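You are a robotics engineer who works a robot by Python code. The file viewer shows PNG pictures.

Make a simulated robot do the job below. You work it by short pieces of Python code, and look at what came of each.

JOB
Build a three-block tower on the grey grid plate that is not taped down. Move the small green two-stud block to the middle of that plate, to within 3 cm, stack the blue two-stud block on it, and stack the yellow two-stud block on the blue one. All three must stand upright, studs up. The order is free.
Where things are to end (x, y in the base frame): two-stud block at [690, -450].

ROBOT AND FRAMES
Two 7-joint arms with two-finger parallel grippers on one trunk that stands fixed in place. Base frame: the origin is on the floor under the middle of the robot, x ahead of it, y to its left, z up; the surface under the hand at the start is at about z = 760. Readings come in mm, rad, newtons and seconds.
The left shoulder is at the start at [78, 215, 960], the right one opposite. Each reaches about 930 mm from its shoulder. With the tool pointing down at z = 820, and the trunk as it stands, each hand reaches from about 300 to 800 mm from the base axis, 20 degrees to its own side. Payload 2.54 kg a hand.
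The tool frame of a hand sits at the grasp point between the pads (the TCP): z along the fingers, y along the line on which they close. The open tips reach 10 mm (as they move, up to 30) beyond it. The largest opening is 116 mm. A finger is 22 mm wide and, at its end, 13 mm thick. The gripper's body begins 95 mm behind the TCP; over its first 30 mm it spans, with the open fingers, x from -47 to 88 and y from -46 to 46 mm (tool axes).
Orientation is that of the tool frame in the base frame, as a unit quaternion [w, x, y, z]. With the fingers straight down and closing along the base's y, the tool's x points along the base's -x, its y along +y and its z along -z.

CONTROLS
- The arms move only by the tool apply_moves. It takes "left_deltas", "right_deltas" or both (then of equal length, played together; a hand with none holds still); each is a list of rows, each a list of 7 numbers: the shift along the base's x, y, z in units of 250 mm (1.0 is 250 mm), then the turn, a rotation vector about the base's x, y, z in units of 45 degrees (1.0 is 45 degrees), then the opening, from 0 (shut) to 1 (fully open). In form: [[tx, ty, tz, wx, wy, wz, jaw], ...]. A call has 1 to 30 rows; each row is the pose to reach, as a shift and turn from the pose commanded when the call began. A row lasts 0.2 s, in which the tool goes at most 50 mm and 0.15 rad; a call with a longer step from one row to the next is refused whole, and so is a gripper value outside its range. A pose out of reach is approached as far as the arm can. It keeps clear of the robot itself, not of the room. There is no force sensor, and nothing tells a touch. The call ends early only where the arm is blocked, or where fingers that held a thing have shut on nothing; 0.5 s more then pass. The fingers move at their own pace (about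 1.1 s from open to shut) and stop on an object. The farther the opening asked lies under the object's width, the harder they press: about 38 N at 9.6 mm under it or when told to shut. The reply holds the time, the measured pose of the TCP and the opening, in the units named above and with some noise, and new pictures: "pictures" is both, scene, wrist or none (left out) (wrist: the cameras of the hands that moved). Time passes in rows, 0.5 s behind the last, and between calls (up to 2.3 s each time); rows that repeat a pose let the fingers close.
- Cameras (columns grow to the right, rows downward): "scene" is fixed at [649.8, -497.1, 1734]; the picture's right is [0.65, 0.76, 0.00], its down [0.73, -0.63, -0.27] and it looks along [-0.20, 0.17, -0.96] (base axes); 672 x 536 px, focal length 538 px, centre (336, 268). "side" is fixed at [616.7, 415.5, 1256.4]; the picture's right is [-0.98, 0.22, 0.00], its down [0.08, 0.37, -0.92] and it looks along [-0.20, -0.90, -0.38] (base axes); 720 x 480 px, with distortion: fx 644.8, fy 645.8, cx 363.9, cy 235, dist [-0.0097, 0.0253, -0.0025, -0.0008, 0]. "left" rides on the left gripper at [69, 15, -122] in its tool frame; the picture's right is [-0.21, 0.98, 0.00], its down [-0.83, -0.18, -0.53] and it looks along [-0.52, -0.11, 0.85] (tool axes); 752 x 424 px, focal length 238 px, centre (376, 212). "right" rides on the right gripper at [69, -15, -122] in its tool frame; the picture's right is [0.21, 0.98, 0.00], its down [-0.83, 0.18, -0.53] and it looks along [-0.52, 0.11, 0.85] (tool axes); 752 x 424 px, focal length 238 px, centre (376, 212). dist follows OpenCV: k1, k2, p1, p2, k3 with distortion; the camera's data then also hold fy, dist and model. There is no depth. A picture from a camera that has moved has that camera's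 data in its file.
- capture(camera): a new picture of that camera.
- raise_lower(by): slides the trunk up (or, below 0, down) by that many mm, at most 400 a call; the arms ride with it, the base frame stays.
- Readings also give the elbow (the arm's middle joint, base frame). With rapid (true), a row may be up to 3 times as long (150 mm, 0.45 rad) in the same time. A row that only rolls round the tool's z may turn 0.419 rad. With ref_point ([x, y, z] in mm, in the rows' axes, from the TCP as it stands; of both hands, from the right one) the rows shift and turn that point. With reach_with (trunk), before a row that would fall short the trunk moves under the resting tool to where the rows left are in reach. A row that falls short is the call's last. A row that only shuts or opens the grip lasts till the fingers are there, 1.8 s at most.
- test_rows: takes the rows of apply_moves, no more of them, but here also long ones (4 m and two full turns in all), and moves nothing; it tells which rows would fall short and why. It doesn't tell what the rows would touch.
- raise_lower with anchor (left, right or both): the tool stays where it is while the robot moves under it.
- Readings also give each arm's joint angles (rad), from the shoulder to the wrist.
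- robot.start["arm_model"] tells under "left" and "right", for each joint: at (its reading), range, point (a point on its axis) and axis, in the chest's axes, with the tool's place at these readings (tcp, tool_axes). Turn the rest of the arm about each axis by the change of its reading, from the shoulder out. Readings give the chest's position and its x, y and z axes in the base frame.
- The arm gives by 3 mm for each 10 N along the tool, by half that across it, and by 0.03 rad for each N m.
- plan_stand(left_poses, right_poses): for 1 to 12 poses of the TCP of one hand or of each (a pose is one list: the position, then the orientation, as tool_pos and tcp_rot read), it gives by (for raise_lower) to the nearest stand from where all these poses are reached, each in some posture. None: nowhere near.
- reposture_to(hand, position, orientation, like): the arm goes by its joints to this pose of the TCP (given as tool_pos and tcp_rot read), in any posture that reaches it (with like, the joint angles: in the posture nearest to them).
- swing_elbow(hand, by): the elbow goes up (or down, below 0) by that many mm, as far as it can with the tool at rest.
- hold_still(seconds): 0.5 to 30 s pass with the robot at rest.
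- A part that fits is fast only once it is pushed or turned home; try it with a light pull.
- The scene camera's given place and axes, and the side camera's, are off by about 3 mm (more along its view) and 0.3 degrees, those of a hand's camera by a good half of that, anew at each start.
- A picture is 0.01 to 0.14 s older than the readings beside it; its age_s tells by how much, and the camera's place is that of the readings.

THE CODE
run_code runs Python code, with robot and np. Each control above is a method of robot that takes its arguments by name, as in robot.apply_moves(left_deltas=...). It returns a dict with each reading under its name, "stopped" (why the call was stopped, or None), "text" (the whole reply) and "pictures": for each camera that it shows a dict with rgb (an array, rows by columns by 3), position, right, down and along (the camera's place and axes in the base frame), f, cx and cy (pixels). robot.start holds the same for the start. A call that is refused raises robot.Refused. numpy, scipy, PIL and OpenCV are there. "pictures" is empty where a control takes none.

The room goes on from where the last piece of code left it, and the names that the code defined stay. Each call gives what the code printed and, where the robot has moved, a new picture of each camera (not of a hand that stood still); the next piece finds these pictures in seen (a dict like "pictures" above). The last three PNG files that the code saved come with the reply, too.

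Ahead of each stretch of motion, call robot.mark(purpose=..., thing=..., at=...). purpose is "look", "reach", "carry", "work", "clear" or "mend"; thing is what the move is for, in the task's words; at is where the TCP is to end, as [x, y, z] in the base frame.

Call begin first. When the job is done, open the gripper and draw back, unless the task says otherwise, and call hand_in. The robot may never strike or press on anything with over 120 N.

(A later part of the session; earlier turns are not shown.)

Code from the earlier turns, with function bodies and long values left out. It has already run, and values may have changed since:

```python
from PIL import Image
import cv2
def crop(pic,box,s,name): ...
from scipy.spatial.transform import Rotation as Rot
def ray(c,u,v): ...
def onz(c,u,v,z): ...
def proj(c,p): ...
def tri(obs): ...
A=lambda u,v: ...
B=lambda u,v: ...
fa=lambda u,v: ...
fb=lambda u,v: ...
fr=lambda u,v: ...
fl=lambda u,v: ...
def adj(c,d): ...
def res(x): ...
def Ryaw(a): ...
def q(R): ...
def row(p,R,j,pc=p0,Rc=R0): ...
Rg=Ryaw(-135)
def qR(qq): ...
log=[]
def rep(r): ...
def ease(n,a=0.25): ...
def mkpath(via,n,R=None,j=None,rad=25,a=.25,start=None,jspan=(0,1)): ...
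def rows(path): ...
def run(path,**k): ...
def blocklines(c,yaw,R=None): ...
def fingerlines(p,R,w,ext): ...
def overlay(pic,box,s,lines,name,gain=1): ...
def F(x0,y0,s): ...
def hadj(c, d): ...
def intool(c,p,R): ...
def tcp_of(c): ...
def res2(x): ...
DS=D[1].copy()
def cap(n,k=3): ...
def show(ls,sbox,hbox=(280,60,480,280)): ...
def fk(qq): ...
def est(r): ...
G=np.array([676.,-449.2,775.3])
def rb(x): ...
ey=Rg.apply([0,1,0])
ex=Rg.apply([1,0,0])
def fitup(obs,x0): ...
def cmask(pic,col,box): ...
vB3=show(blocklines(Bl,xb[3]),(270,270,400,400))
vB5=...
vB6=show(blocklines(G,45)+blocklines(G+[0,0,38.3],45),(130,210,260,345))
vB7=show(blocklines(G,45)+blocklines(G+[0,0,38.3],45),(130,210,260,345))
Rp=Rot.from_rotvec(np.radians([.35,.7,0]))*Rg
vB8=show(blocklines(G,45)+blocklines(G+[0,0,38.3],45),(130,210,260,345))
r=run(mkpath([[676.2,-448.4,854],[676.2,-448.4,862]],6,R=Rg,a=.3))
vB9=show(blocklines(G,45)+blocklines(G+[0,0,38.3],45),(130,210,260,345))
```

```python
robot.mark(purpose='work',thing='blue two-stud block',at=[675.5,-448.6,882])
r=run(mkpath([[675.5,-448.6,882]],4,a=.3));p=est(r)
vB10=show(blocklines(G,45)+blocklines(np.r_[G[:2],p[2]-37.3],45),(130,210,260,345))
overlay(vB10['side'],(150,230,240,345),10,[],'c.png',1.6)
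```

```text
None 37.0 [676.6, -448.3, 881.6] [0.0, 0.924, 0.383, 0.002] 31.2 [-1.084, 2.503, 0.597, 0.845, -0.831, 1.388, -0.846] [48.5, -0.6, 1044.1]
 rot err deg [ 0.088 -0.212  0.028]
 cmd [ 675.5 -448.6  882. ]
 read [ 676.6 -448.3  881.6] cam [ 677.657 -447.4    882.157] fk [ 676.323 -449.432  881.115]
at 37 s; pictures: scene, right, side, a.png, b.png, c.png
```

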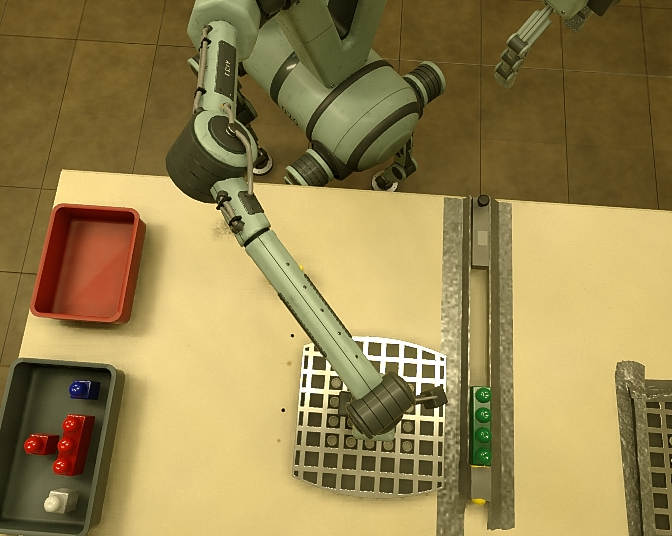

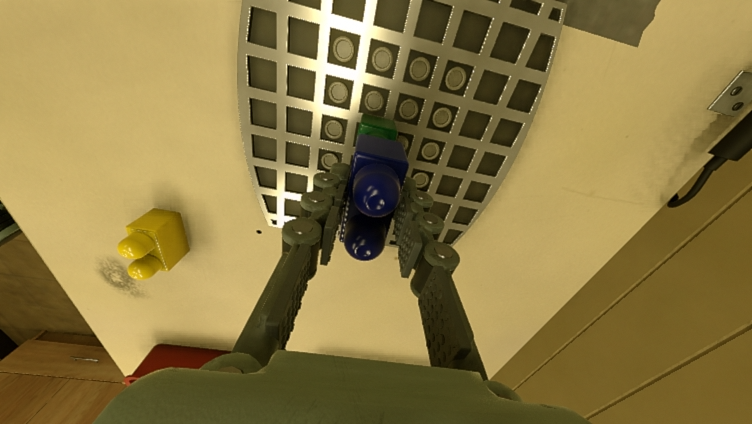

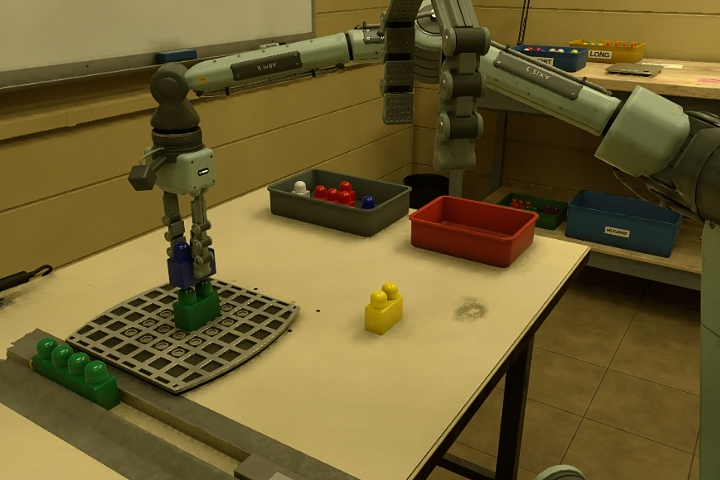

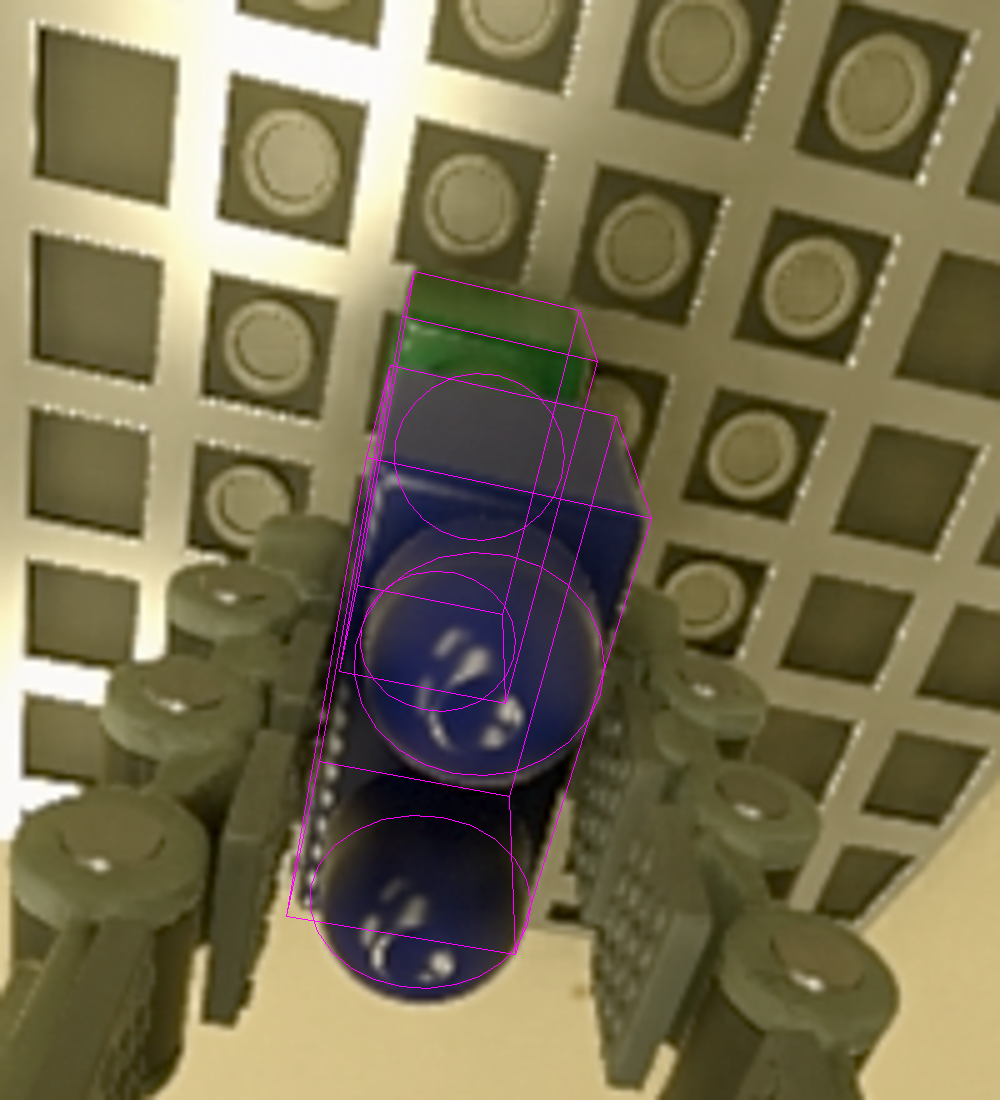

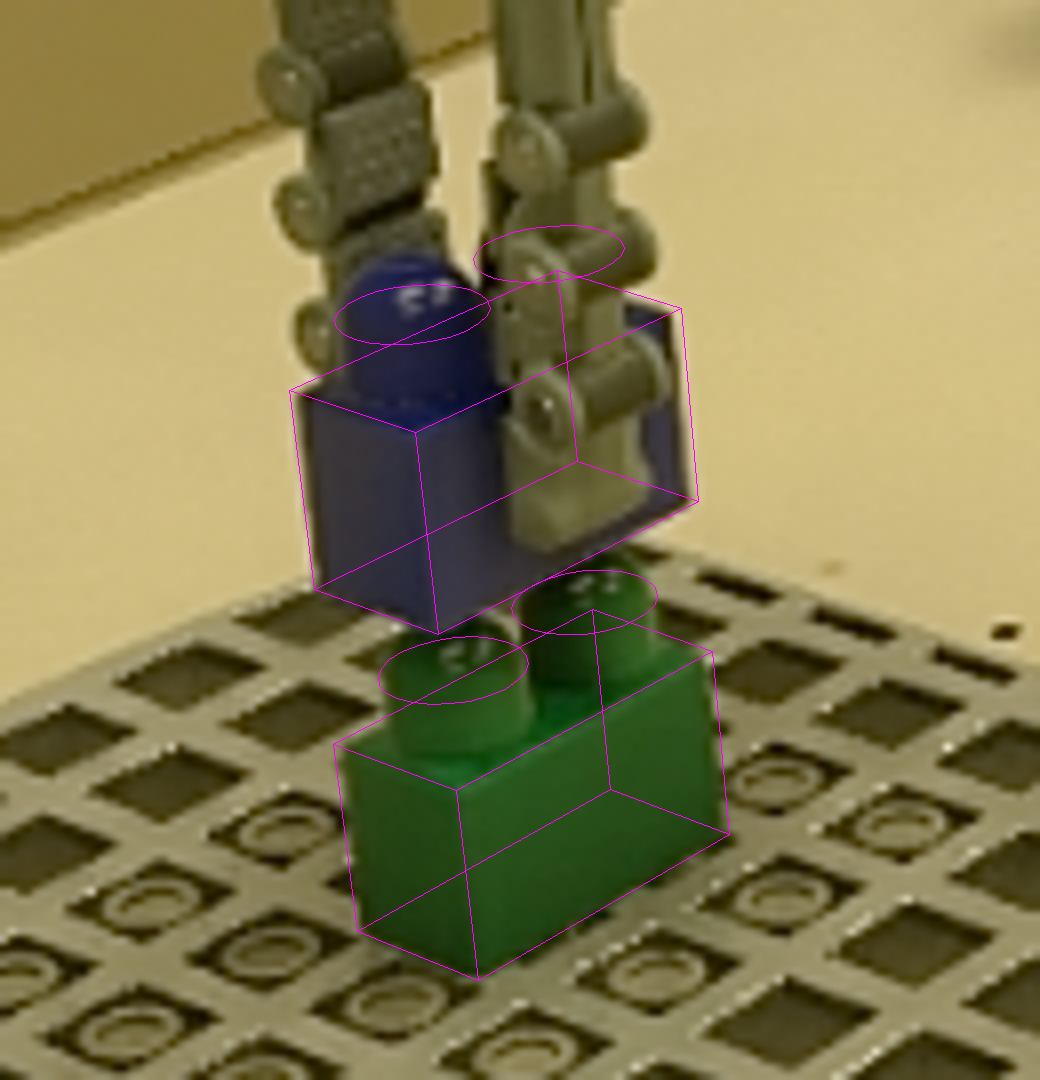

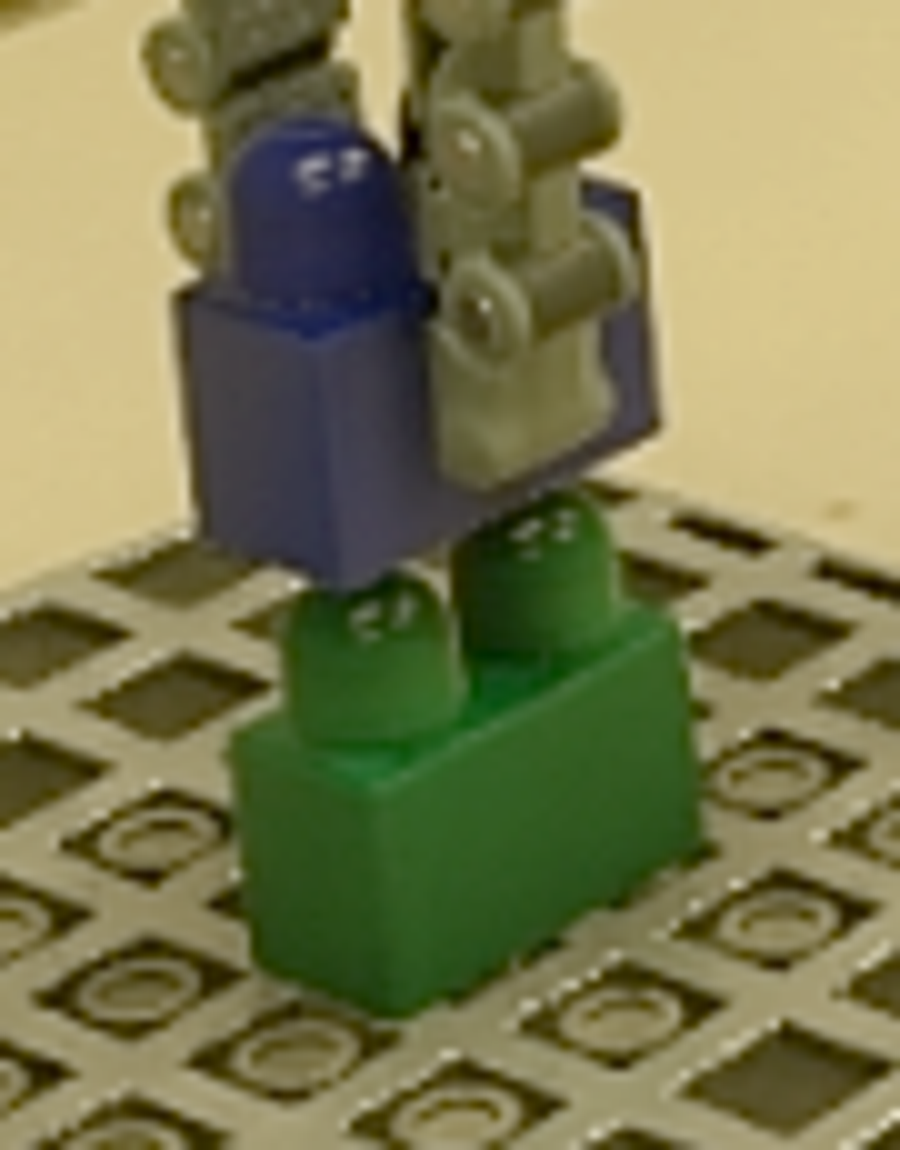

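```python
G=np.array([675.3,-449.2,775.3])
robot.mark(purpose='work',thing='blue two-stud block',at=[675,-449,851])
r=run(mkpath([[674.8,-449,872],[674.8,-449,856],[674.6,-449.2,844]],11,a=.25));p=est(r)
vB11=show(blocklines(G,45)+blocklines(G+[0,0,38.3],45),(130,210,260,345))
overlay(vB11['side'],(150,240,240,345),10,[],'c.png',1.6)
```

```text
None 39.3 [674.5, -448.7, 855.6] [0.002, 0.924, 0.383, 0.002] 31.2 [-1.117, 2.494, 0.586, 0.873, -0.833, 1.328, -0.834] [46.7, 1.5, 1045.0]
 rot err deg [-0.124 -0.299  0.028]
 cmd [ 674.6 -449.2  844. ]
 read [ 674.5 -448.7  855.6] cam [ 675.843 -448.008  856.226] fk [ 673.962 -448.078  852.869]
at 39 s; pictures: scene, right, side, a.png, b.png, c.png
```

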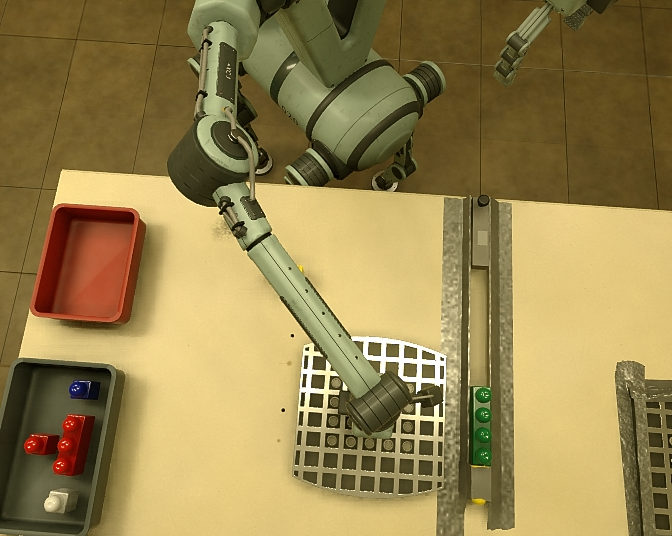

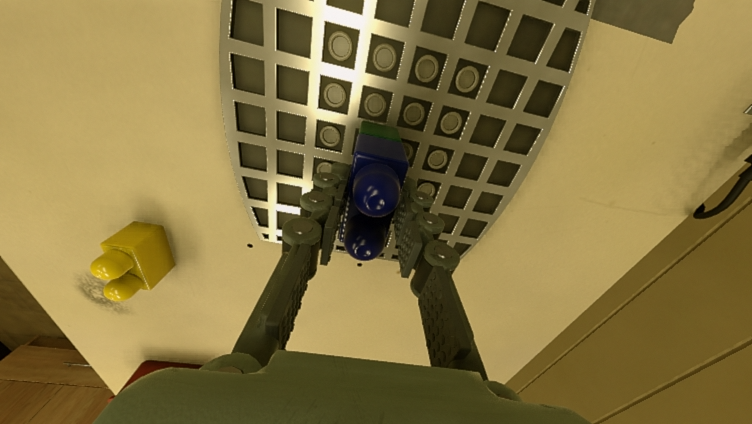

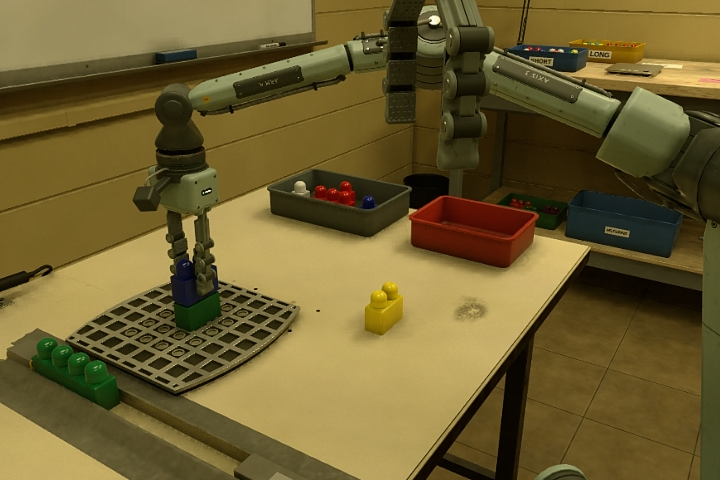

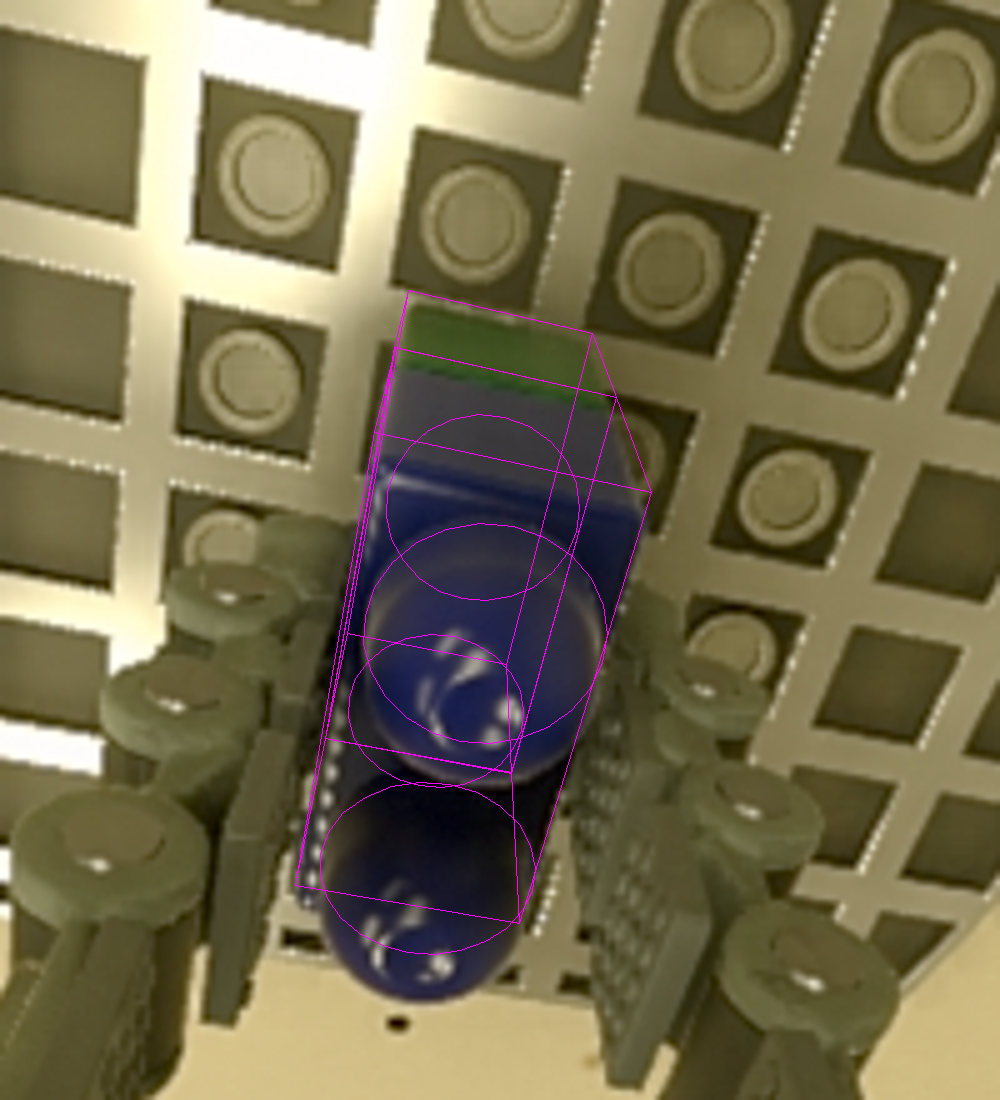

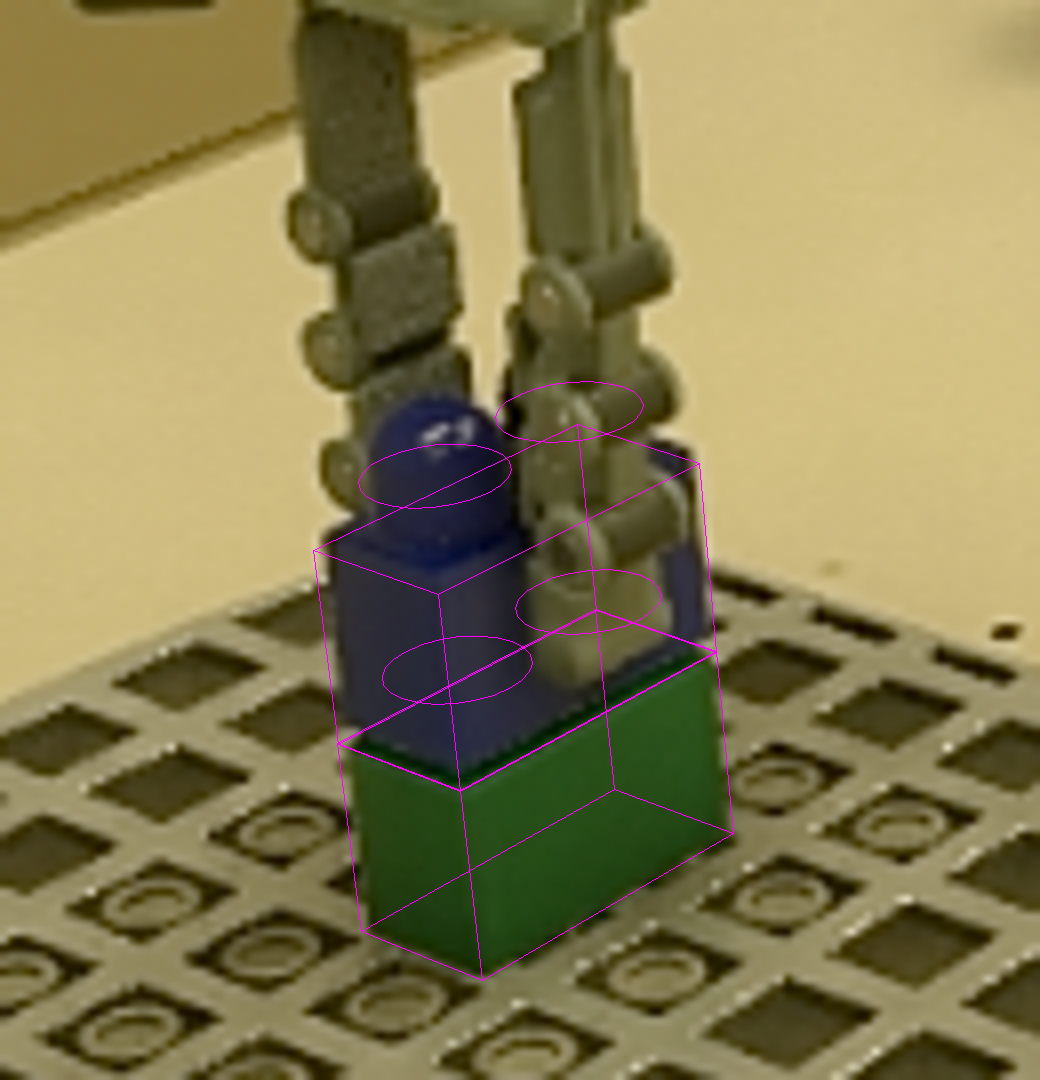

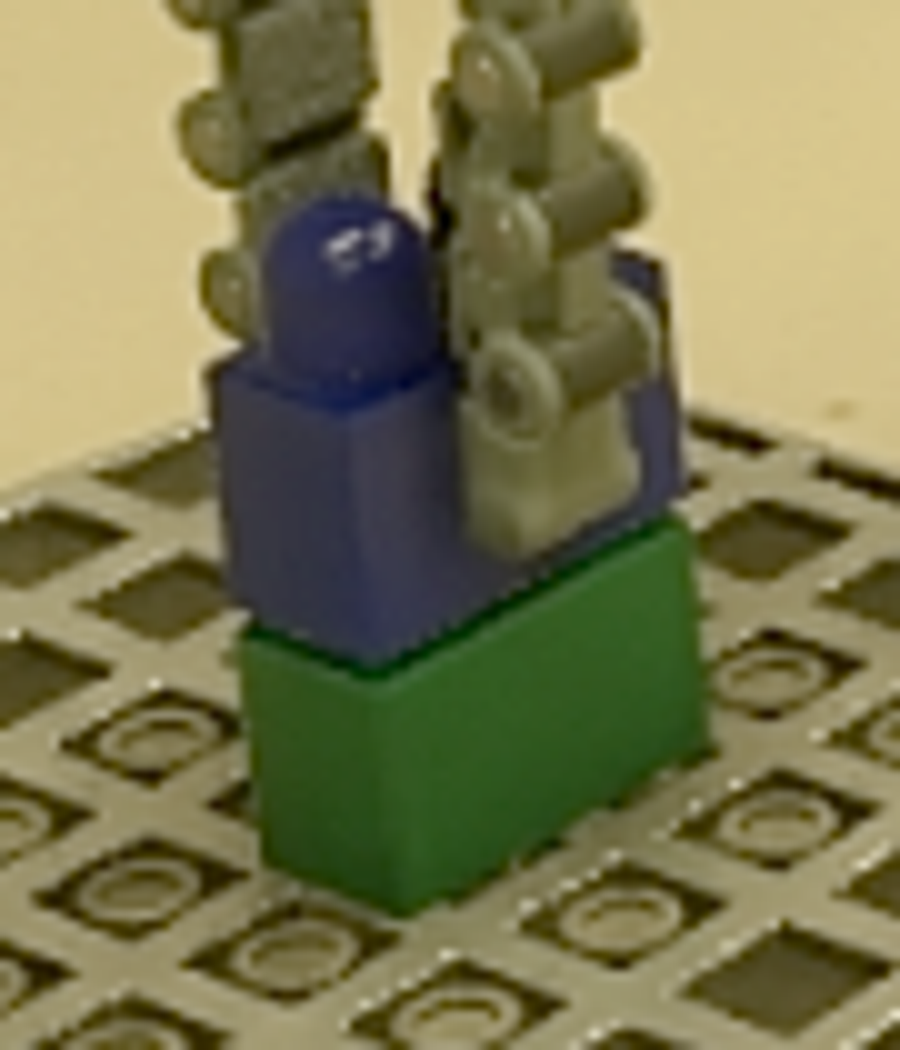

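```python
for rr in log[-9:]:
    print(rr['time'],rr['right_tool_pos'],rr['chest position'],rr['chest axes'][2],rr['left_tool_pos'],rr['right_joint angles'],rr['trunk travel left (down, up)'])
def shift(a,b,box):
    g=lambda p:cv2.cvtColor(p['rgb'],cv2.COLOR_RGB2GRAY)[box[1]:box[3],box[0]:box[2]].astype('float32')
    W=np.eye(2,3,dtype='float32');_,W=cv2.findTransformECC(g(a),g(b),W,cv2.MOTION_TRANSLATION,(3,200,1e-6),None,3);return W[:,2]
for n,v in [('hover',vB5),('848',vB6),('842',vB7),('836',vB8),('pull',vB9),('clear',vB10),('844',vB11)]:
    print(n,'left hand',shift(vB6['side'],v['side'],(432,30,490,172)),'blue in hand',shift(vB6['right'],v['right'],(352,155,405,250)),'plate',shift(vB6['side'],v['side'],(80,335,260,392)),'green',shift(vB6['side'],v['side'],(170,312,225,335)), 'blue',shift(vB6['side'],v['side'],(166,256,194,296)) if n[0]=='8' else '')
print(r['text'])
```

```text
25.9 [506.7, -319.9, 800.0] [48.7, -0.4, 1043.8] [0.0, 0.0, 1.0] [482.4, -8.2, 1150.5] [-0.763, 2.278, 0.449, 1.876, -1.18, 1.037, -0.281] [-282.0, 7.0]
26.8 [506.7, -319.8, 800.0] [48.7, -0.4, 1043.8] [0.0, 0.0, 1.0] [482.3, -8.2, 1150.4] [-0.763, 2.278, 0.449, 1.878, -1.18, 1.037, -0.279] [-282.0, 7.0]
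30.5 [675.1, -450.2, 886.6] [48.8, -0.5, 1043.8] [0.0001, -0.0001, 1.0] [482.4, -8.2, 1150.4] [-1.079, 2.498, 0.611, 0.848, -0.848, 1.396, -0.841] [-282.0, 7.0]
32.4 [677.2, -447.7, 855.6] [46.4, 1.0, 1044.2] [-0.0016, 0.0009, 1.0] [480.5, -6.6, 1151.1] [-1.129, 2.498, 0.606, 0.855, -0.843, 1.34, -0.84] [-282.0, 7.0]
33.3 [676.9, -447.6, 855.5] [45.8, 0.9, 1045.0] [-0.0025, 0.0016, 1.0] [479.8, -7.1, 1151.7] [-1.126, 2.494, 0.604, 0.864, -0.845, 1.33, -0.834] [-282.0, 7.0]
34.3 [676.9, -447.5, 855.4] [46.5, 0.5, 1045.3] [-0.0034, 0.0022, 1.0] [478.5, -6.7, 1151.8] [-1.129, 2.496, 0.602, 0.86, -0.843, 1.33, -0.836] [-282.0, 7.0]
35.9 [676.0, -447.8, 861.2] [48.5, -0.7, 1044.1] [0.0, 0.0, 1.0] [481.6, -6.8, 1151.5] [-1.11, 2.496, 0.599, 0.864, -0.836, 1.349, -0.836] [-282.0, 7.0]
37.0 [676.6, -448.3, 881.6] [48.5, -0.6, 1044.1] [0.0, 0.0001, 1.0] [481.7, -6.6, 1151.2] [-1.084, 2.503, 0.597, 0.845, -0.831, 1.388, -0.846] [-282.0, 7.0]
39.3 [674.5, -448.7, 855.6] [46.7, 1.5, 1045.0] [-0.0022, 0.0013, 1.0] [479.6, -6.5, 1150.8] [-1.117, 2.494, 0.586, 0.873, -0.833, 1.328, -0.834] [-282.0, 7.0]
hover left hand [-2.694  0.739] blue in hand [-0.091 -0.214] plate [ 0.007 -0.02 ] green [ 0.071 -0.012] blue 
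848 left hand [-0.  0.] blue in hand [ 0. -0.] plate [0. 0.] green [-0. -0.] blue [-0. -0.]
842 left hand [ 1.579 -0.244] blue in hand [-0.017  0.018] plate [-0.028  0.02 ] green [-0.069  0.013] blue [-0.038  0.032]
836 left hand [ 3.06 -0.83] blue in hand [-0.024  0.011] plate [-0.025  0.03 ] green [-0.071  0.014] blue [0.129 0.058]
pull left hand [-2.751  0.146] blue in hand [ 0.038 -0.126] plate [-0.012  0.002] green [ 0.109 -0.023] blue 
clear left hand [-2.586  0.623] blue in hand [-0.086 -0.361] plate [-0.009  0.007] green [0.157 0.026] blue 
844 left hand [ 1.023 -0.261] blue in hand [0.303 0.08 ] plate [-0.017  0.008] green [ 0.321 -0.026] blue [ 1.63 -0.21]
time: 39.3
left_tool_pos: [479.6, -6.5, 1150.8]
left_tcp_rot: [0.0, 0.0, 1.0, -0.001]
left_width: 115.8
left_joint angles: [2.344, 0.239, -1.684, 1.304, 2.285, -1.833, 1.121]
left_elbow: [326.0, 275.4, 1283.8]
right_tool_pos: [674.5, -448.7, 855.6]
right_tcp_rot: [0.002, 0.924, 0.383, 0.002]
right_width: 31.2
right_joint angles: [-1.117, 2.494, 0.586, 0.873, -0.833, 1.328, -0.834]
right_elbow: [341.5, -414.8, 1156.3]
right joints allow a turn about the tool's z of: [3.84, -2.094]
trunk travel left (down, up): [-282.0, 7.0]
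chest position: [46.7, 1.5, 1045.0]
chest axes: [[1.0, 0.0, 0.0022], [0.0, 1.0, -0.0013], [-0.0022, 0.0013, 1.0]]
at 39 s; pictures: none, as the robot has not moved
```

```python
robot.mark(purpose='work',thing='blue two-stud block',at=[674.6,-449,861])
r=run(mkpath([[674.5,-448.8,861]],6,a=.3));p=est(r)
vB12=show(blocklines(G,45)+blocklines(G+[0,0,38.3],45),(130,210,260,345))
overlay(vB12['side'],(150,240,240,345),10,[],'c.png',1.6)
```

```text
None 40.9 [674.0, -449.5, 861.0] [-0.001, 0.924, 0.383, 0.002] 31.2 [-1.101, 2.494, 0.585, 0.873, -0.827, 1.344, -0.84] [48.1, 0.2, 1046.0]
 rot err deg [ 0.194 -0.168  0.028]
 cmd [ 674.5 -448.8  861. ]
 read [ 674.  -449.5  861. ] cam [ 675.66  -449.41   861.638] fk [ 674.48  -448.161  863.214]
at 41 s; pictures: scene, right, side, a.png, b.png, c.png
```

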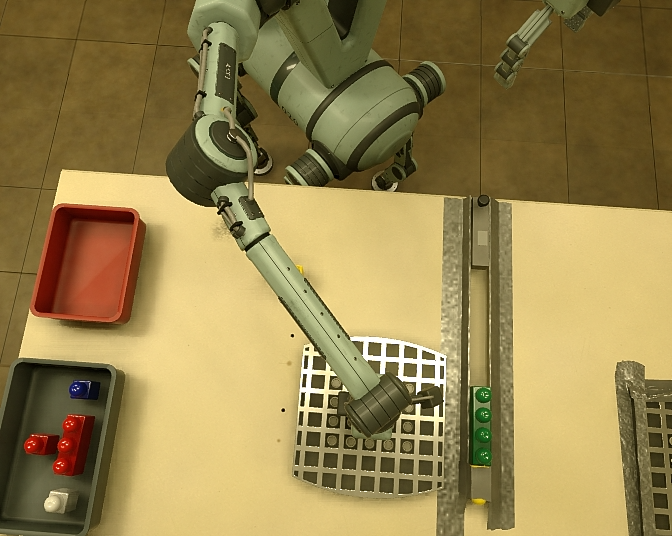

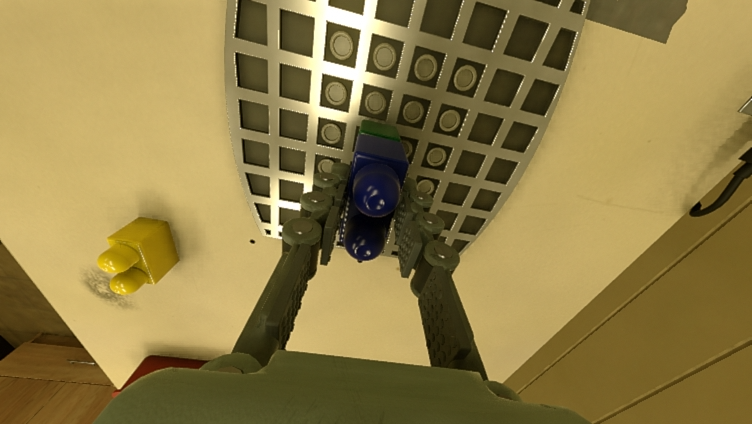

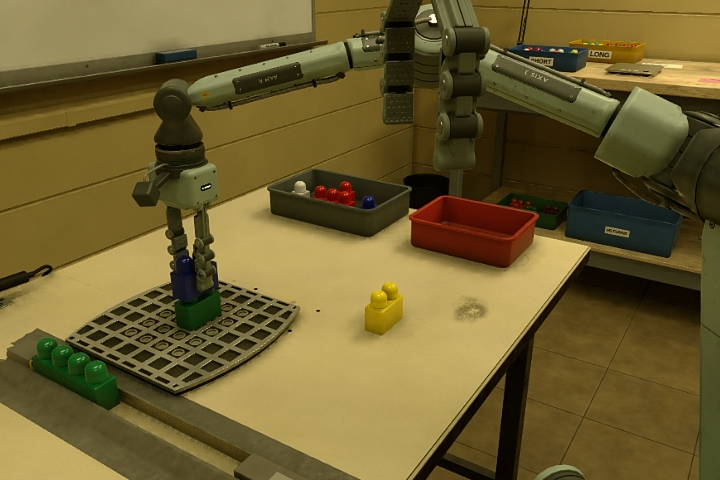

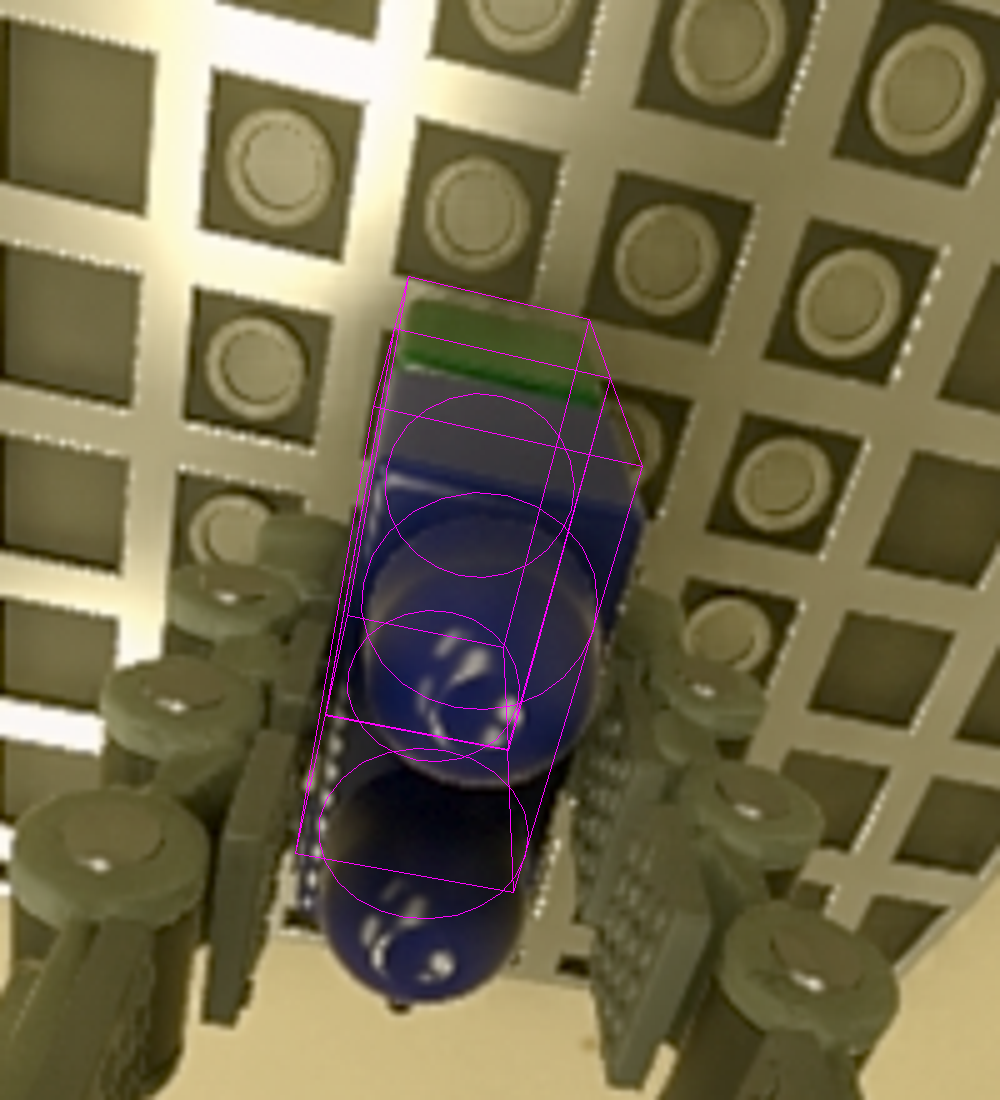

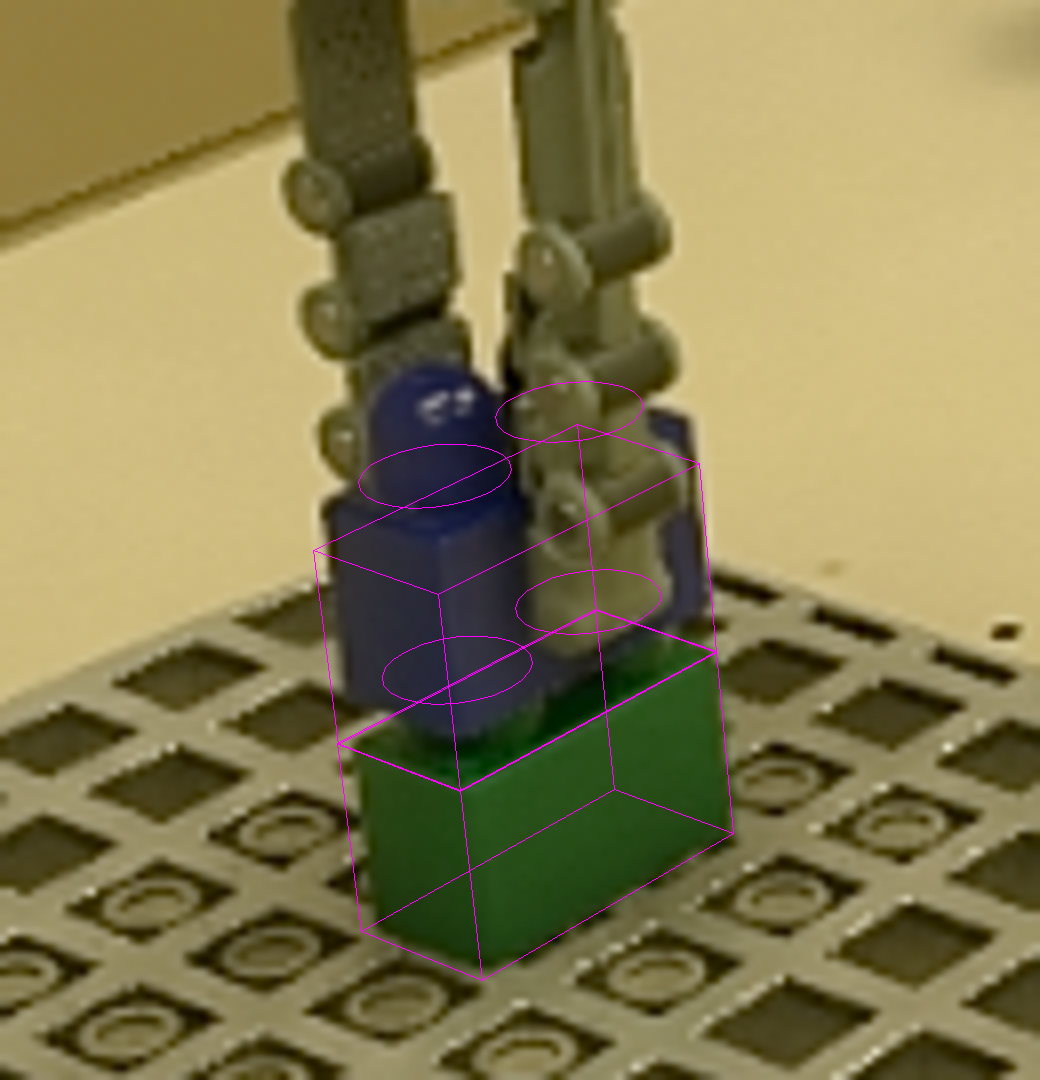

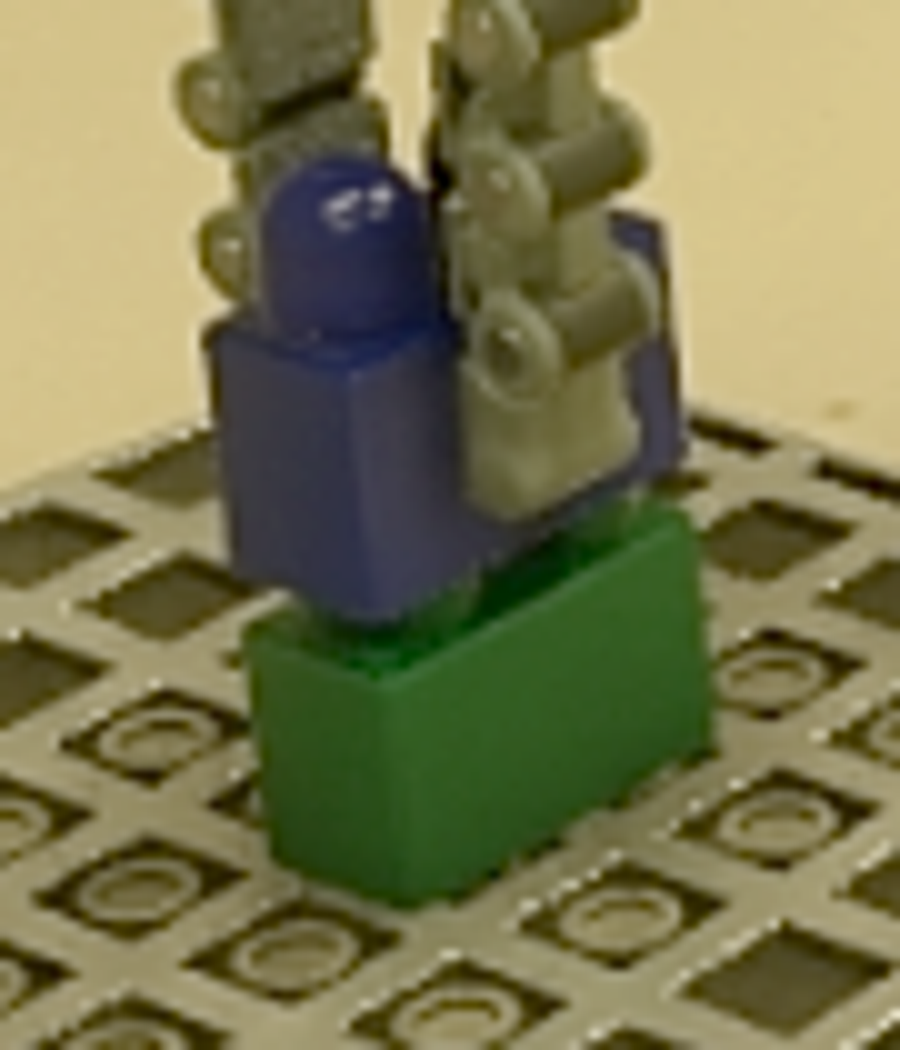

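```python
csd=adj(vB12['side'],DS)
def edge_x(pic,col,corner,zs,side):
    a=pic['rgb'].astype(float);a=(a/255)**2.2
    ch={'g':a[...,1]-0.92*a[...,0],'b':a[...,2]-0.33*a[...,0]}[col]
    out=[]
    for z in zs:
        u,v=proj(csd,np.r_[corner,z])[0];vi=int(round(v));ui=int(round(u))
        prof=ch[vi,ui-5:ui+6]
        if side>0: prof=prof[::-1]
        lo=np.median(prof[:3]);hi=np.median(prof[-3:]);k=np.argmax(prof>(lo+hi)/2)
        e=k-1+((lo+hi)/2-prof[k-1])/(prof[k]-prof[k-1]);ue=ui-5+e if side<0 else ui+5-e
        o_,d=ray(csd,ue,vi);pw=o_+d*(corner[1]-o_[1])/d[1];out.append(pw[0]-corner[0])
    return round(float(np.median(out)),2),round(float(np.std(out)),2)
cL=G[:2]+(30.5*ex+15*ey)[:2];cR=G[:2]-(30.5*ex+15*ey)[:2]
for n,v,zb in [('hover',vB5,849),('848',vB6,818),('842',vB7,818),('836',vB8,818),('pull',vB9,824),('clear',vB10,844),('844',vB11,818),('pull2',vB12,824.5)]:
    zg=np.arange(782,810,1.7);zz=zb+np.arange(5,33,1.7)
    print(n,'green',edge_x(v['side'],'g',cL,zg,-1),edge_x(v['side'],'g',cR,zg,1),'blue',edge_x(v['side'],'b',cL,zz,-1),edge_x(v['side'],'b',cR,zz,1))
ims=[]
for v in (vB6,vB9,vB11,vB12):
    a=np.clip(255*(v['right']['rgb']/255.)**(1/1.8),0,255).astype('uint8')[112:165,345:415];ims.append(cv2.resize(a,None,fx=10,fy=10,interpolation=cv2.INTER_CUBIC))
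Image.fromarray(np.vstack([np.hstack(ims[:2]),np.hstack(ims[2:])])).save('a.png')
vl=cap('left',5);overlay(vl,(330,255,470,350),9,[],'b.png',1.5);overlay(vl,(150,170,280,280),9,[],'c.png',1.5)
```

```text
hover green (2.32, 0.53) (0.35, 0.54) blue (2.52, 0.13) (-1.67, 0.15)
848 green (2.68, 0.61) (0.75, 0.49) blue (3.6, 1.7) (-0.52, 1.2)
842 green (3.19, 0.68) (1.19, 0.58) blue (3.38, 7.7) (-0.31, 1.1)
836 green (3.29, 0.65) (1.02, 0.49) blue (3.57, 2.89) (-0.42, 1.15)
pull green (2.42, 0.55) (0.21, 0.49) blue (3.31, 1.47) (-0.98, 0.72)
clear green (1.93, 0.54) (-0.56, 0.57) blue (3.13, 0.12) (-1.03, 0.12)
844 green (1.02, 0.36) (-1.24, 0.49) blue (1.82, 4.28) (-2.51, 0.64)
pull2 green (0.11, 0.4) (-2.25, 0.5) blue (1.09, 1.61) (-2.84, 0.29)
at 41 s; pictures: a.png, b.png, c.png
```

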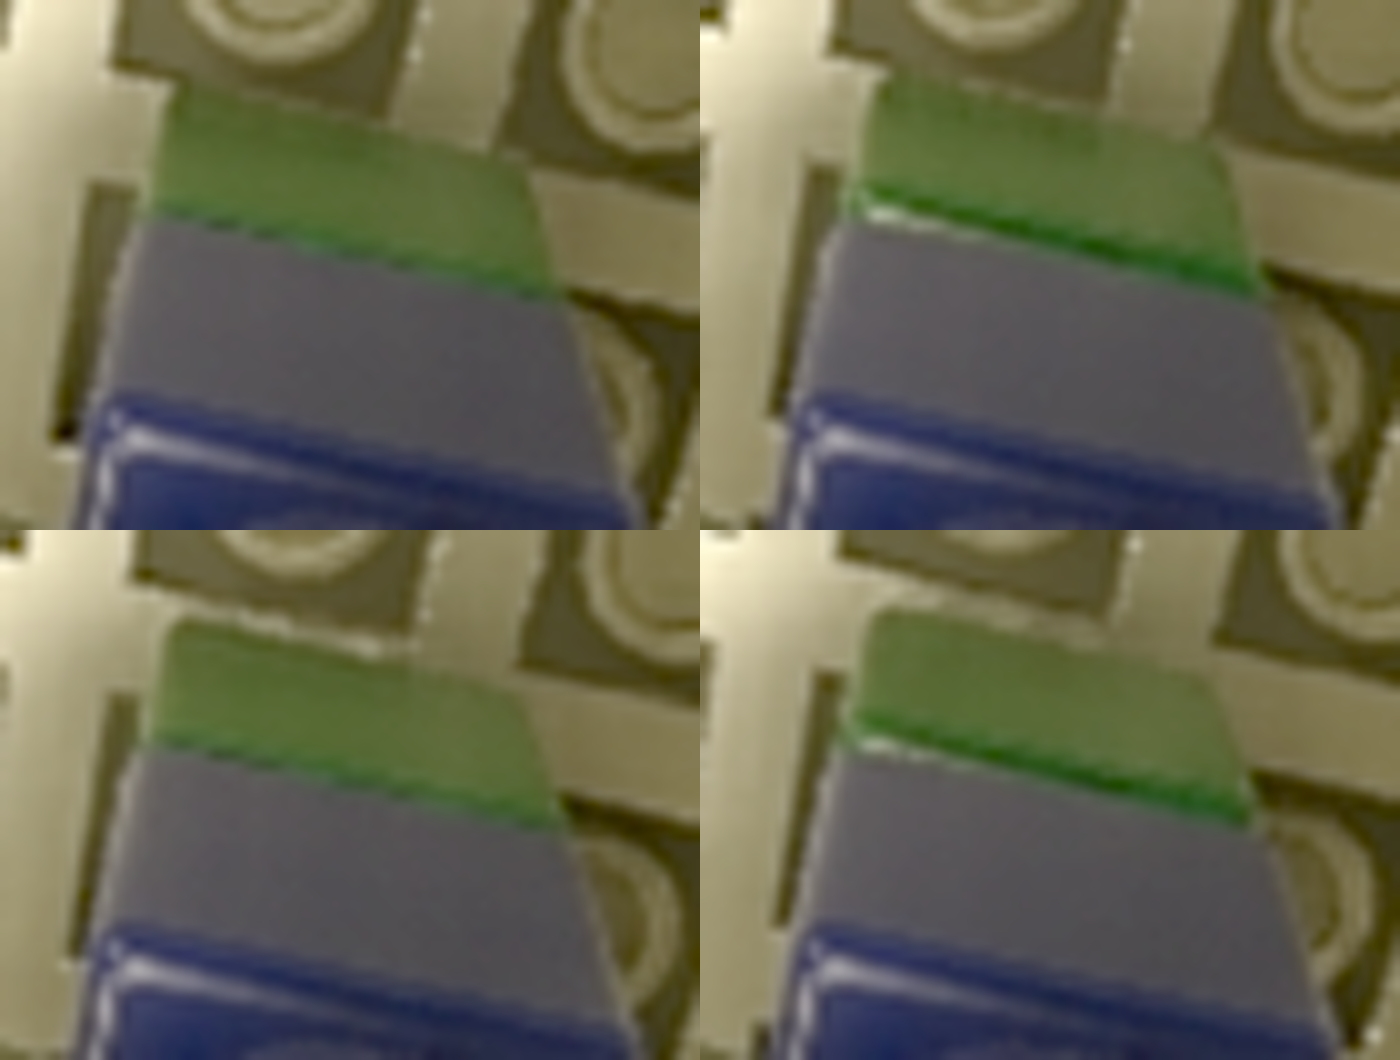

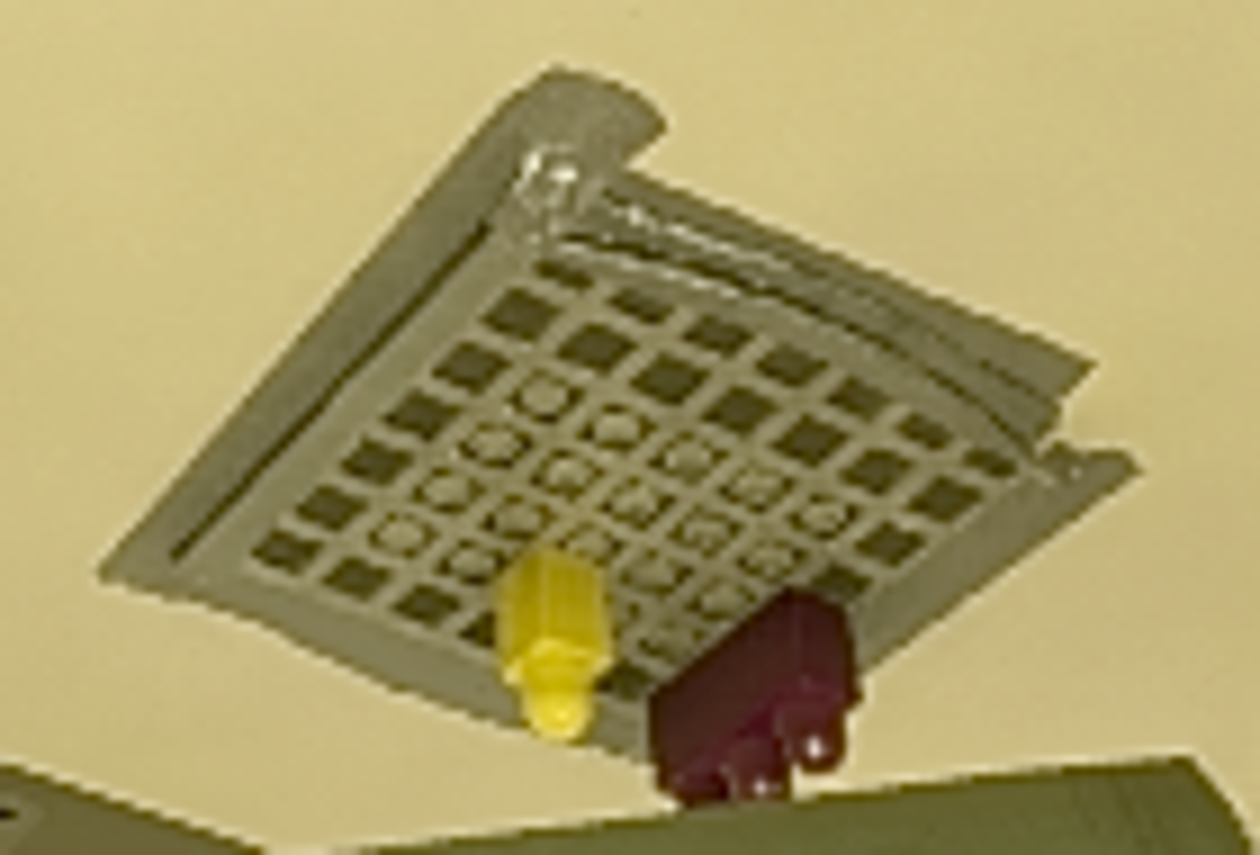

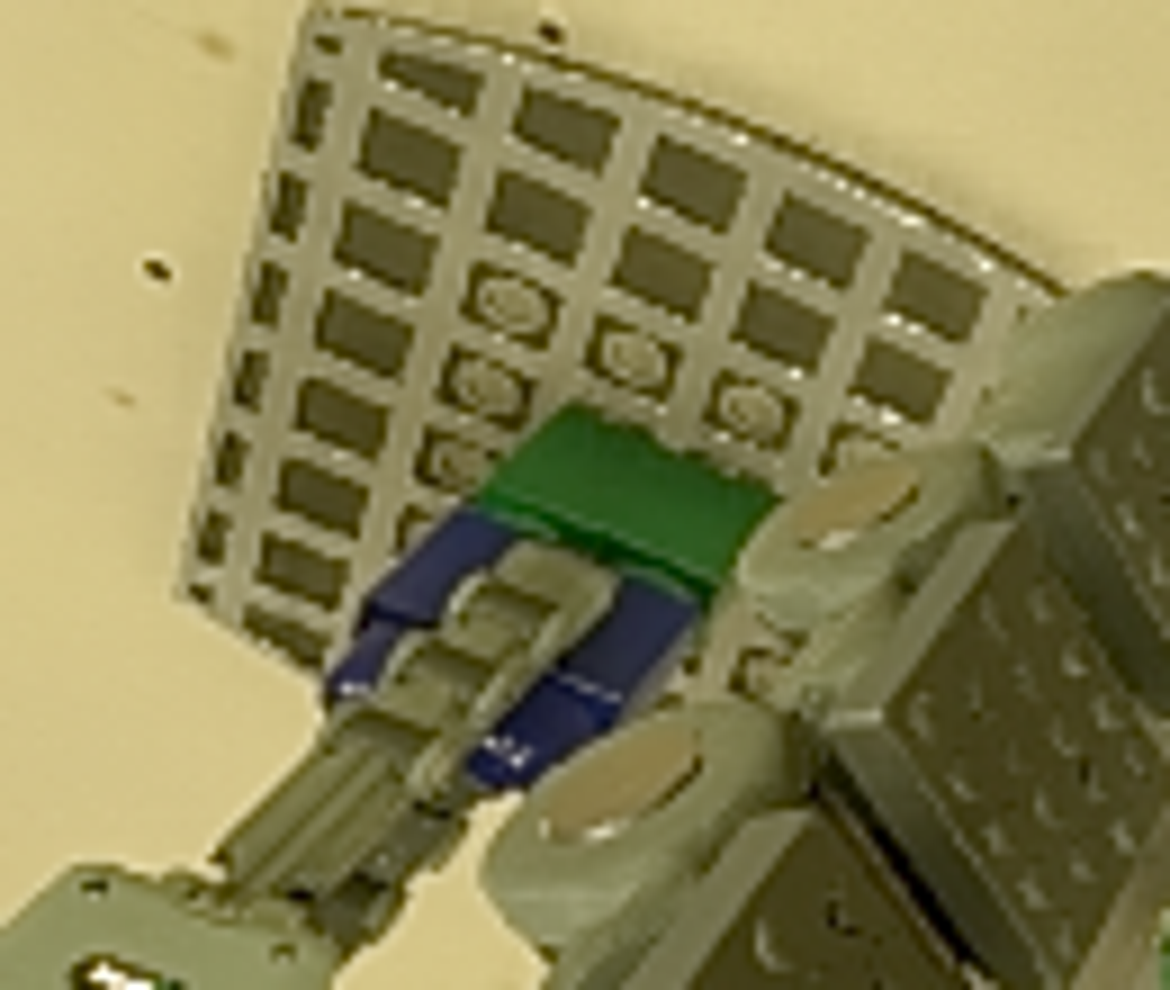

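```python
robot.mark(purpose='work',thing='blue two-stud block',at=[674.6,-449,851])
p1=mkpath([[674.8,-448.8,895]],5,a=.4)
p2=mkpath([[674.6,-449.2,872],[674.6,-449.2,843]],11,a=.3,start=p1[-1])
r=run(p1+p2);p=est(r);print(r['chest axes'][2])
if p[2]>853.7 and p[2]<858 and not r['stopped']:
    r=run(mkpath([[674.8,-448.8,831]],6,a=.25));p=est(r);print(r['chest axes'][2])
vB13=show(blocklines(G,45)+blocklines(G+[0,0,38.3],45),(130,210,260,345))
overlay(vB13['side'],(150,240,240,345),10,[],'c.png',1.6)
```

```text
None 44.3 [674.2, -447.3, 856.2] [0.003, 0.924, 0.383, 0.004] 31.2 [-1.121, 2.489, 0.602, 0.878, -0.848, 1.328, -0.829] [46.1, 1.3, 1047.0]
 rot err deg [-0.142 -0.555  0.028]
 cmd [ 674.6 -449.2  843. ]
 read [ 674.2 -447.3  856.2] cam [ 675.709 -447.03   855.514] fk [ 673.662 -446.916  853.948]
[-0.0022, 0.0014, 1.0]
None 45.7 [674.0, -447.0, 855.9] [0.008, 0.924, 0.383, 0.005] 31.2 [-1.122, 2.487, 0.6, 0.881, -0.85, 1.316, -0.827] [44.2, 1.1, 1046.0]
 rot err deg [-0.628 -0.88   0.028]
 cmd [ 674.8 -448.8  831. ]
 read [ 674.  -447.   855.9] cam [ 675.344 -446.955  856.836] fk [ 673.019 -448.372  851.105]
[-0.0047, 0.0027, 1.0]
at 46 s; pictures: scene, right, left, side, a.png, b.png, c.png
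```

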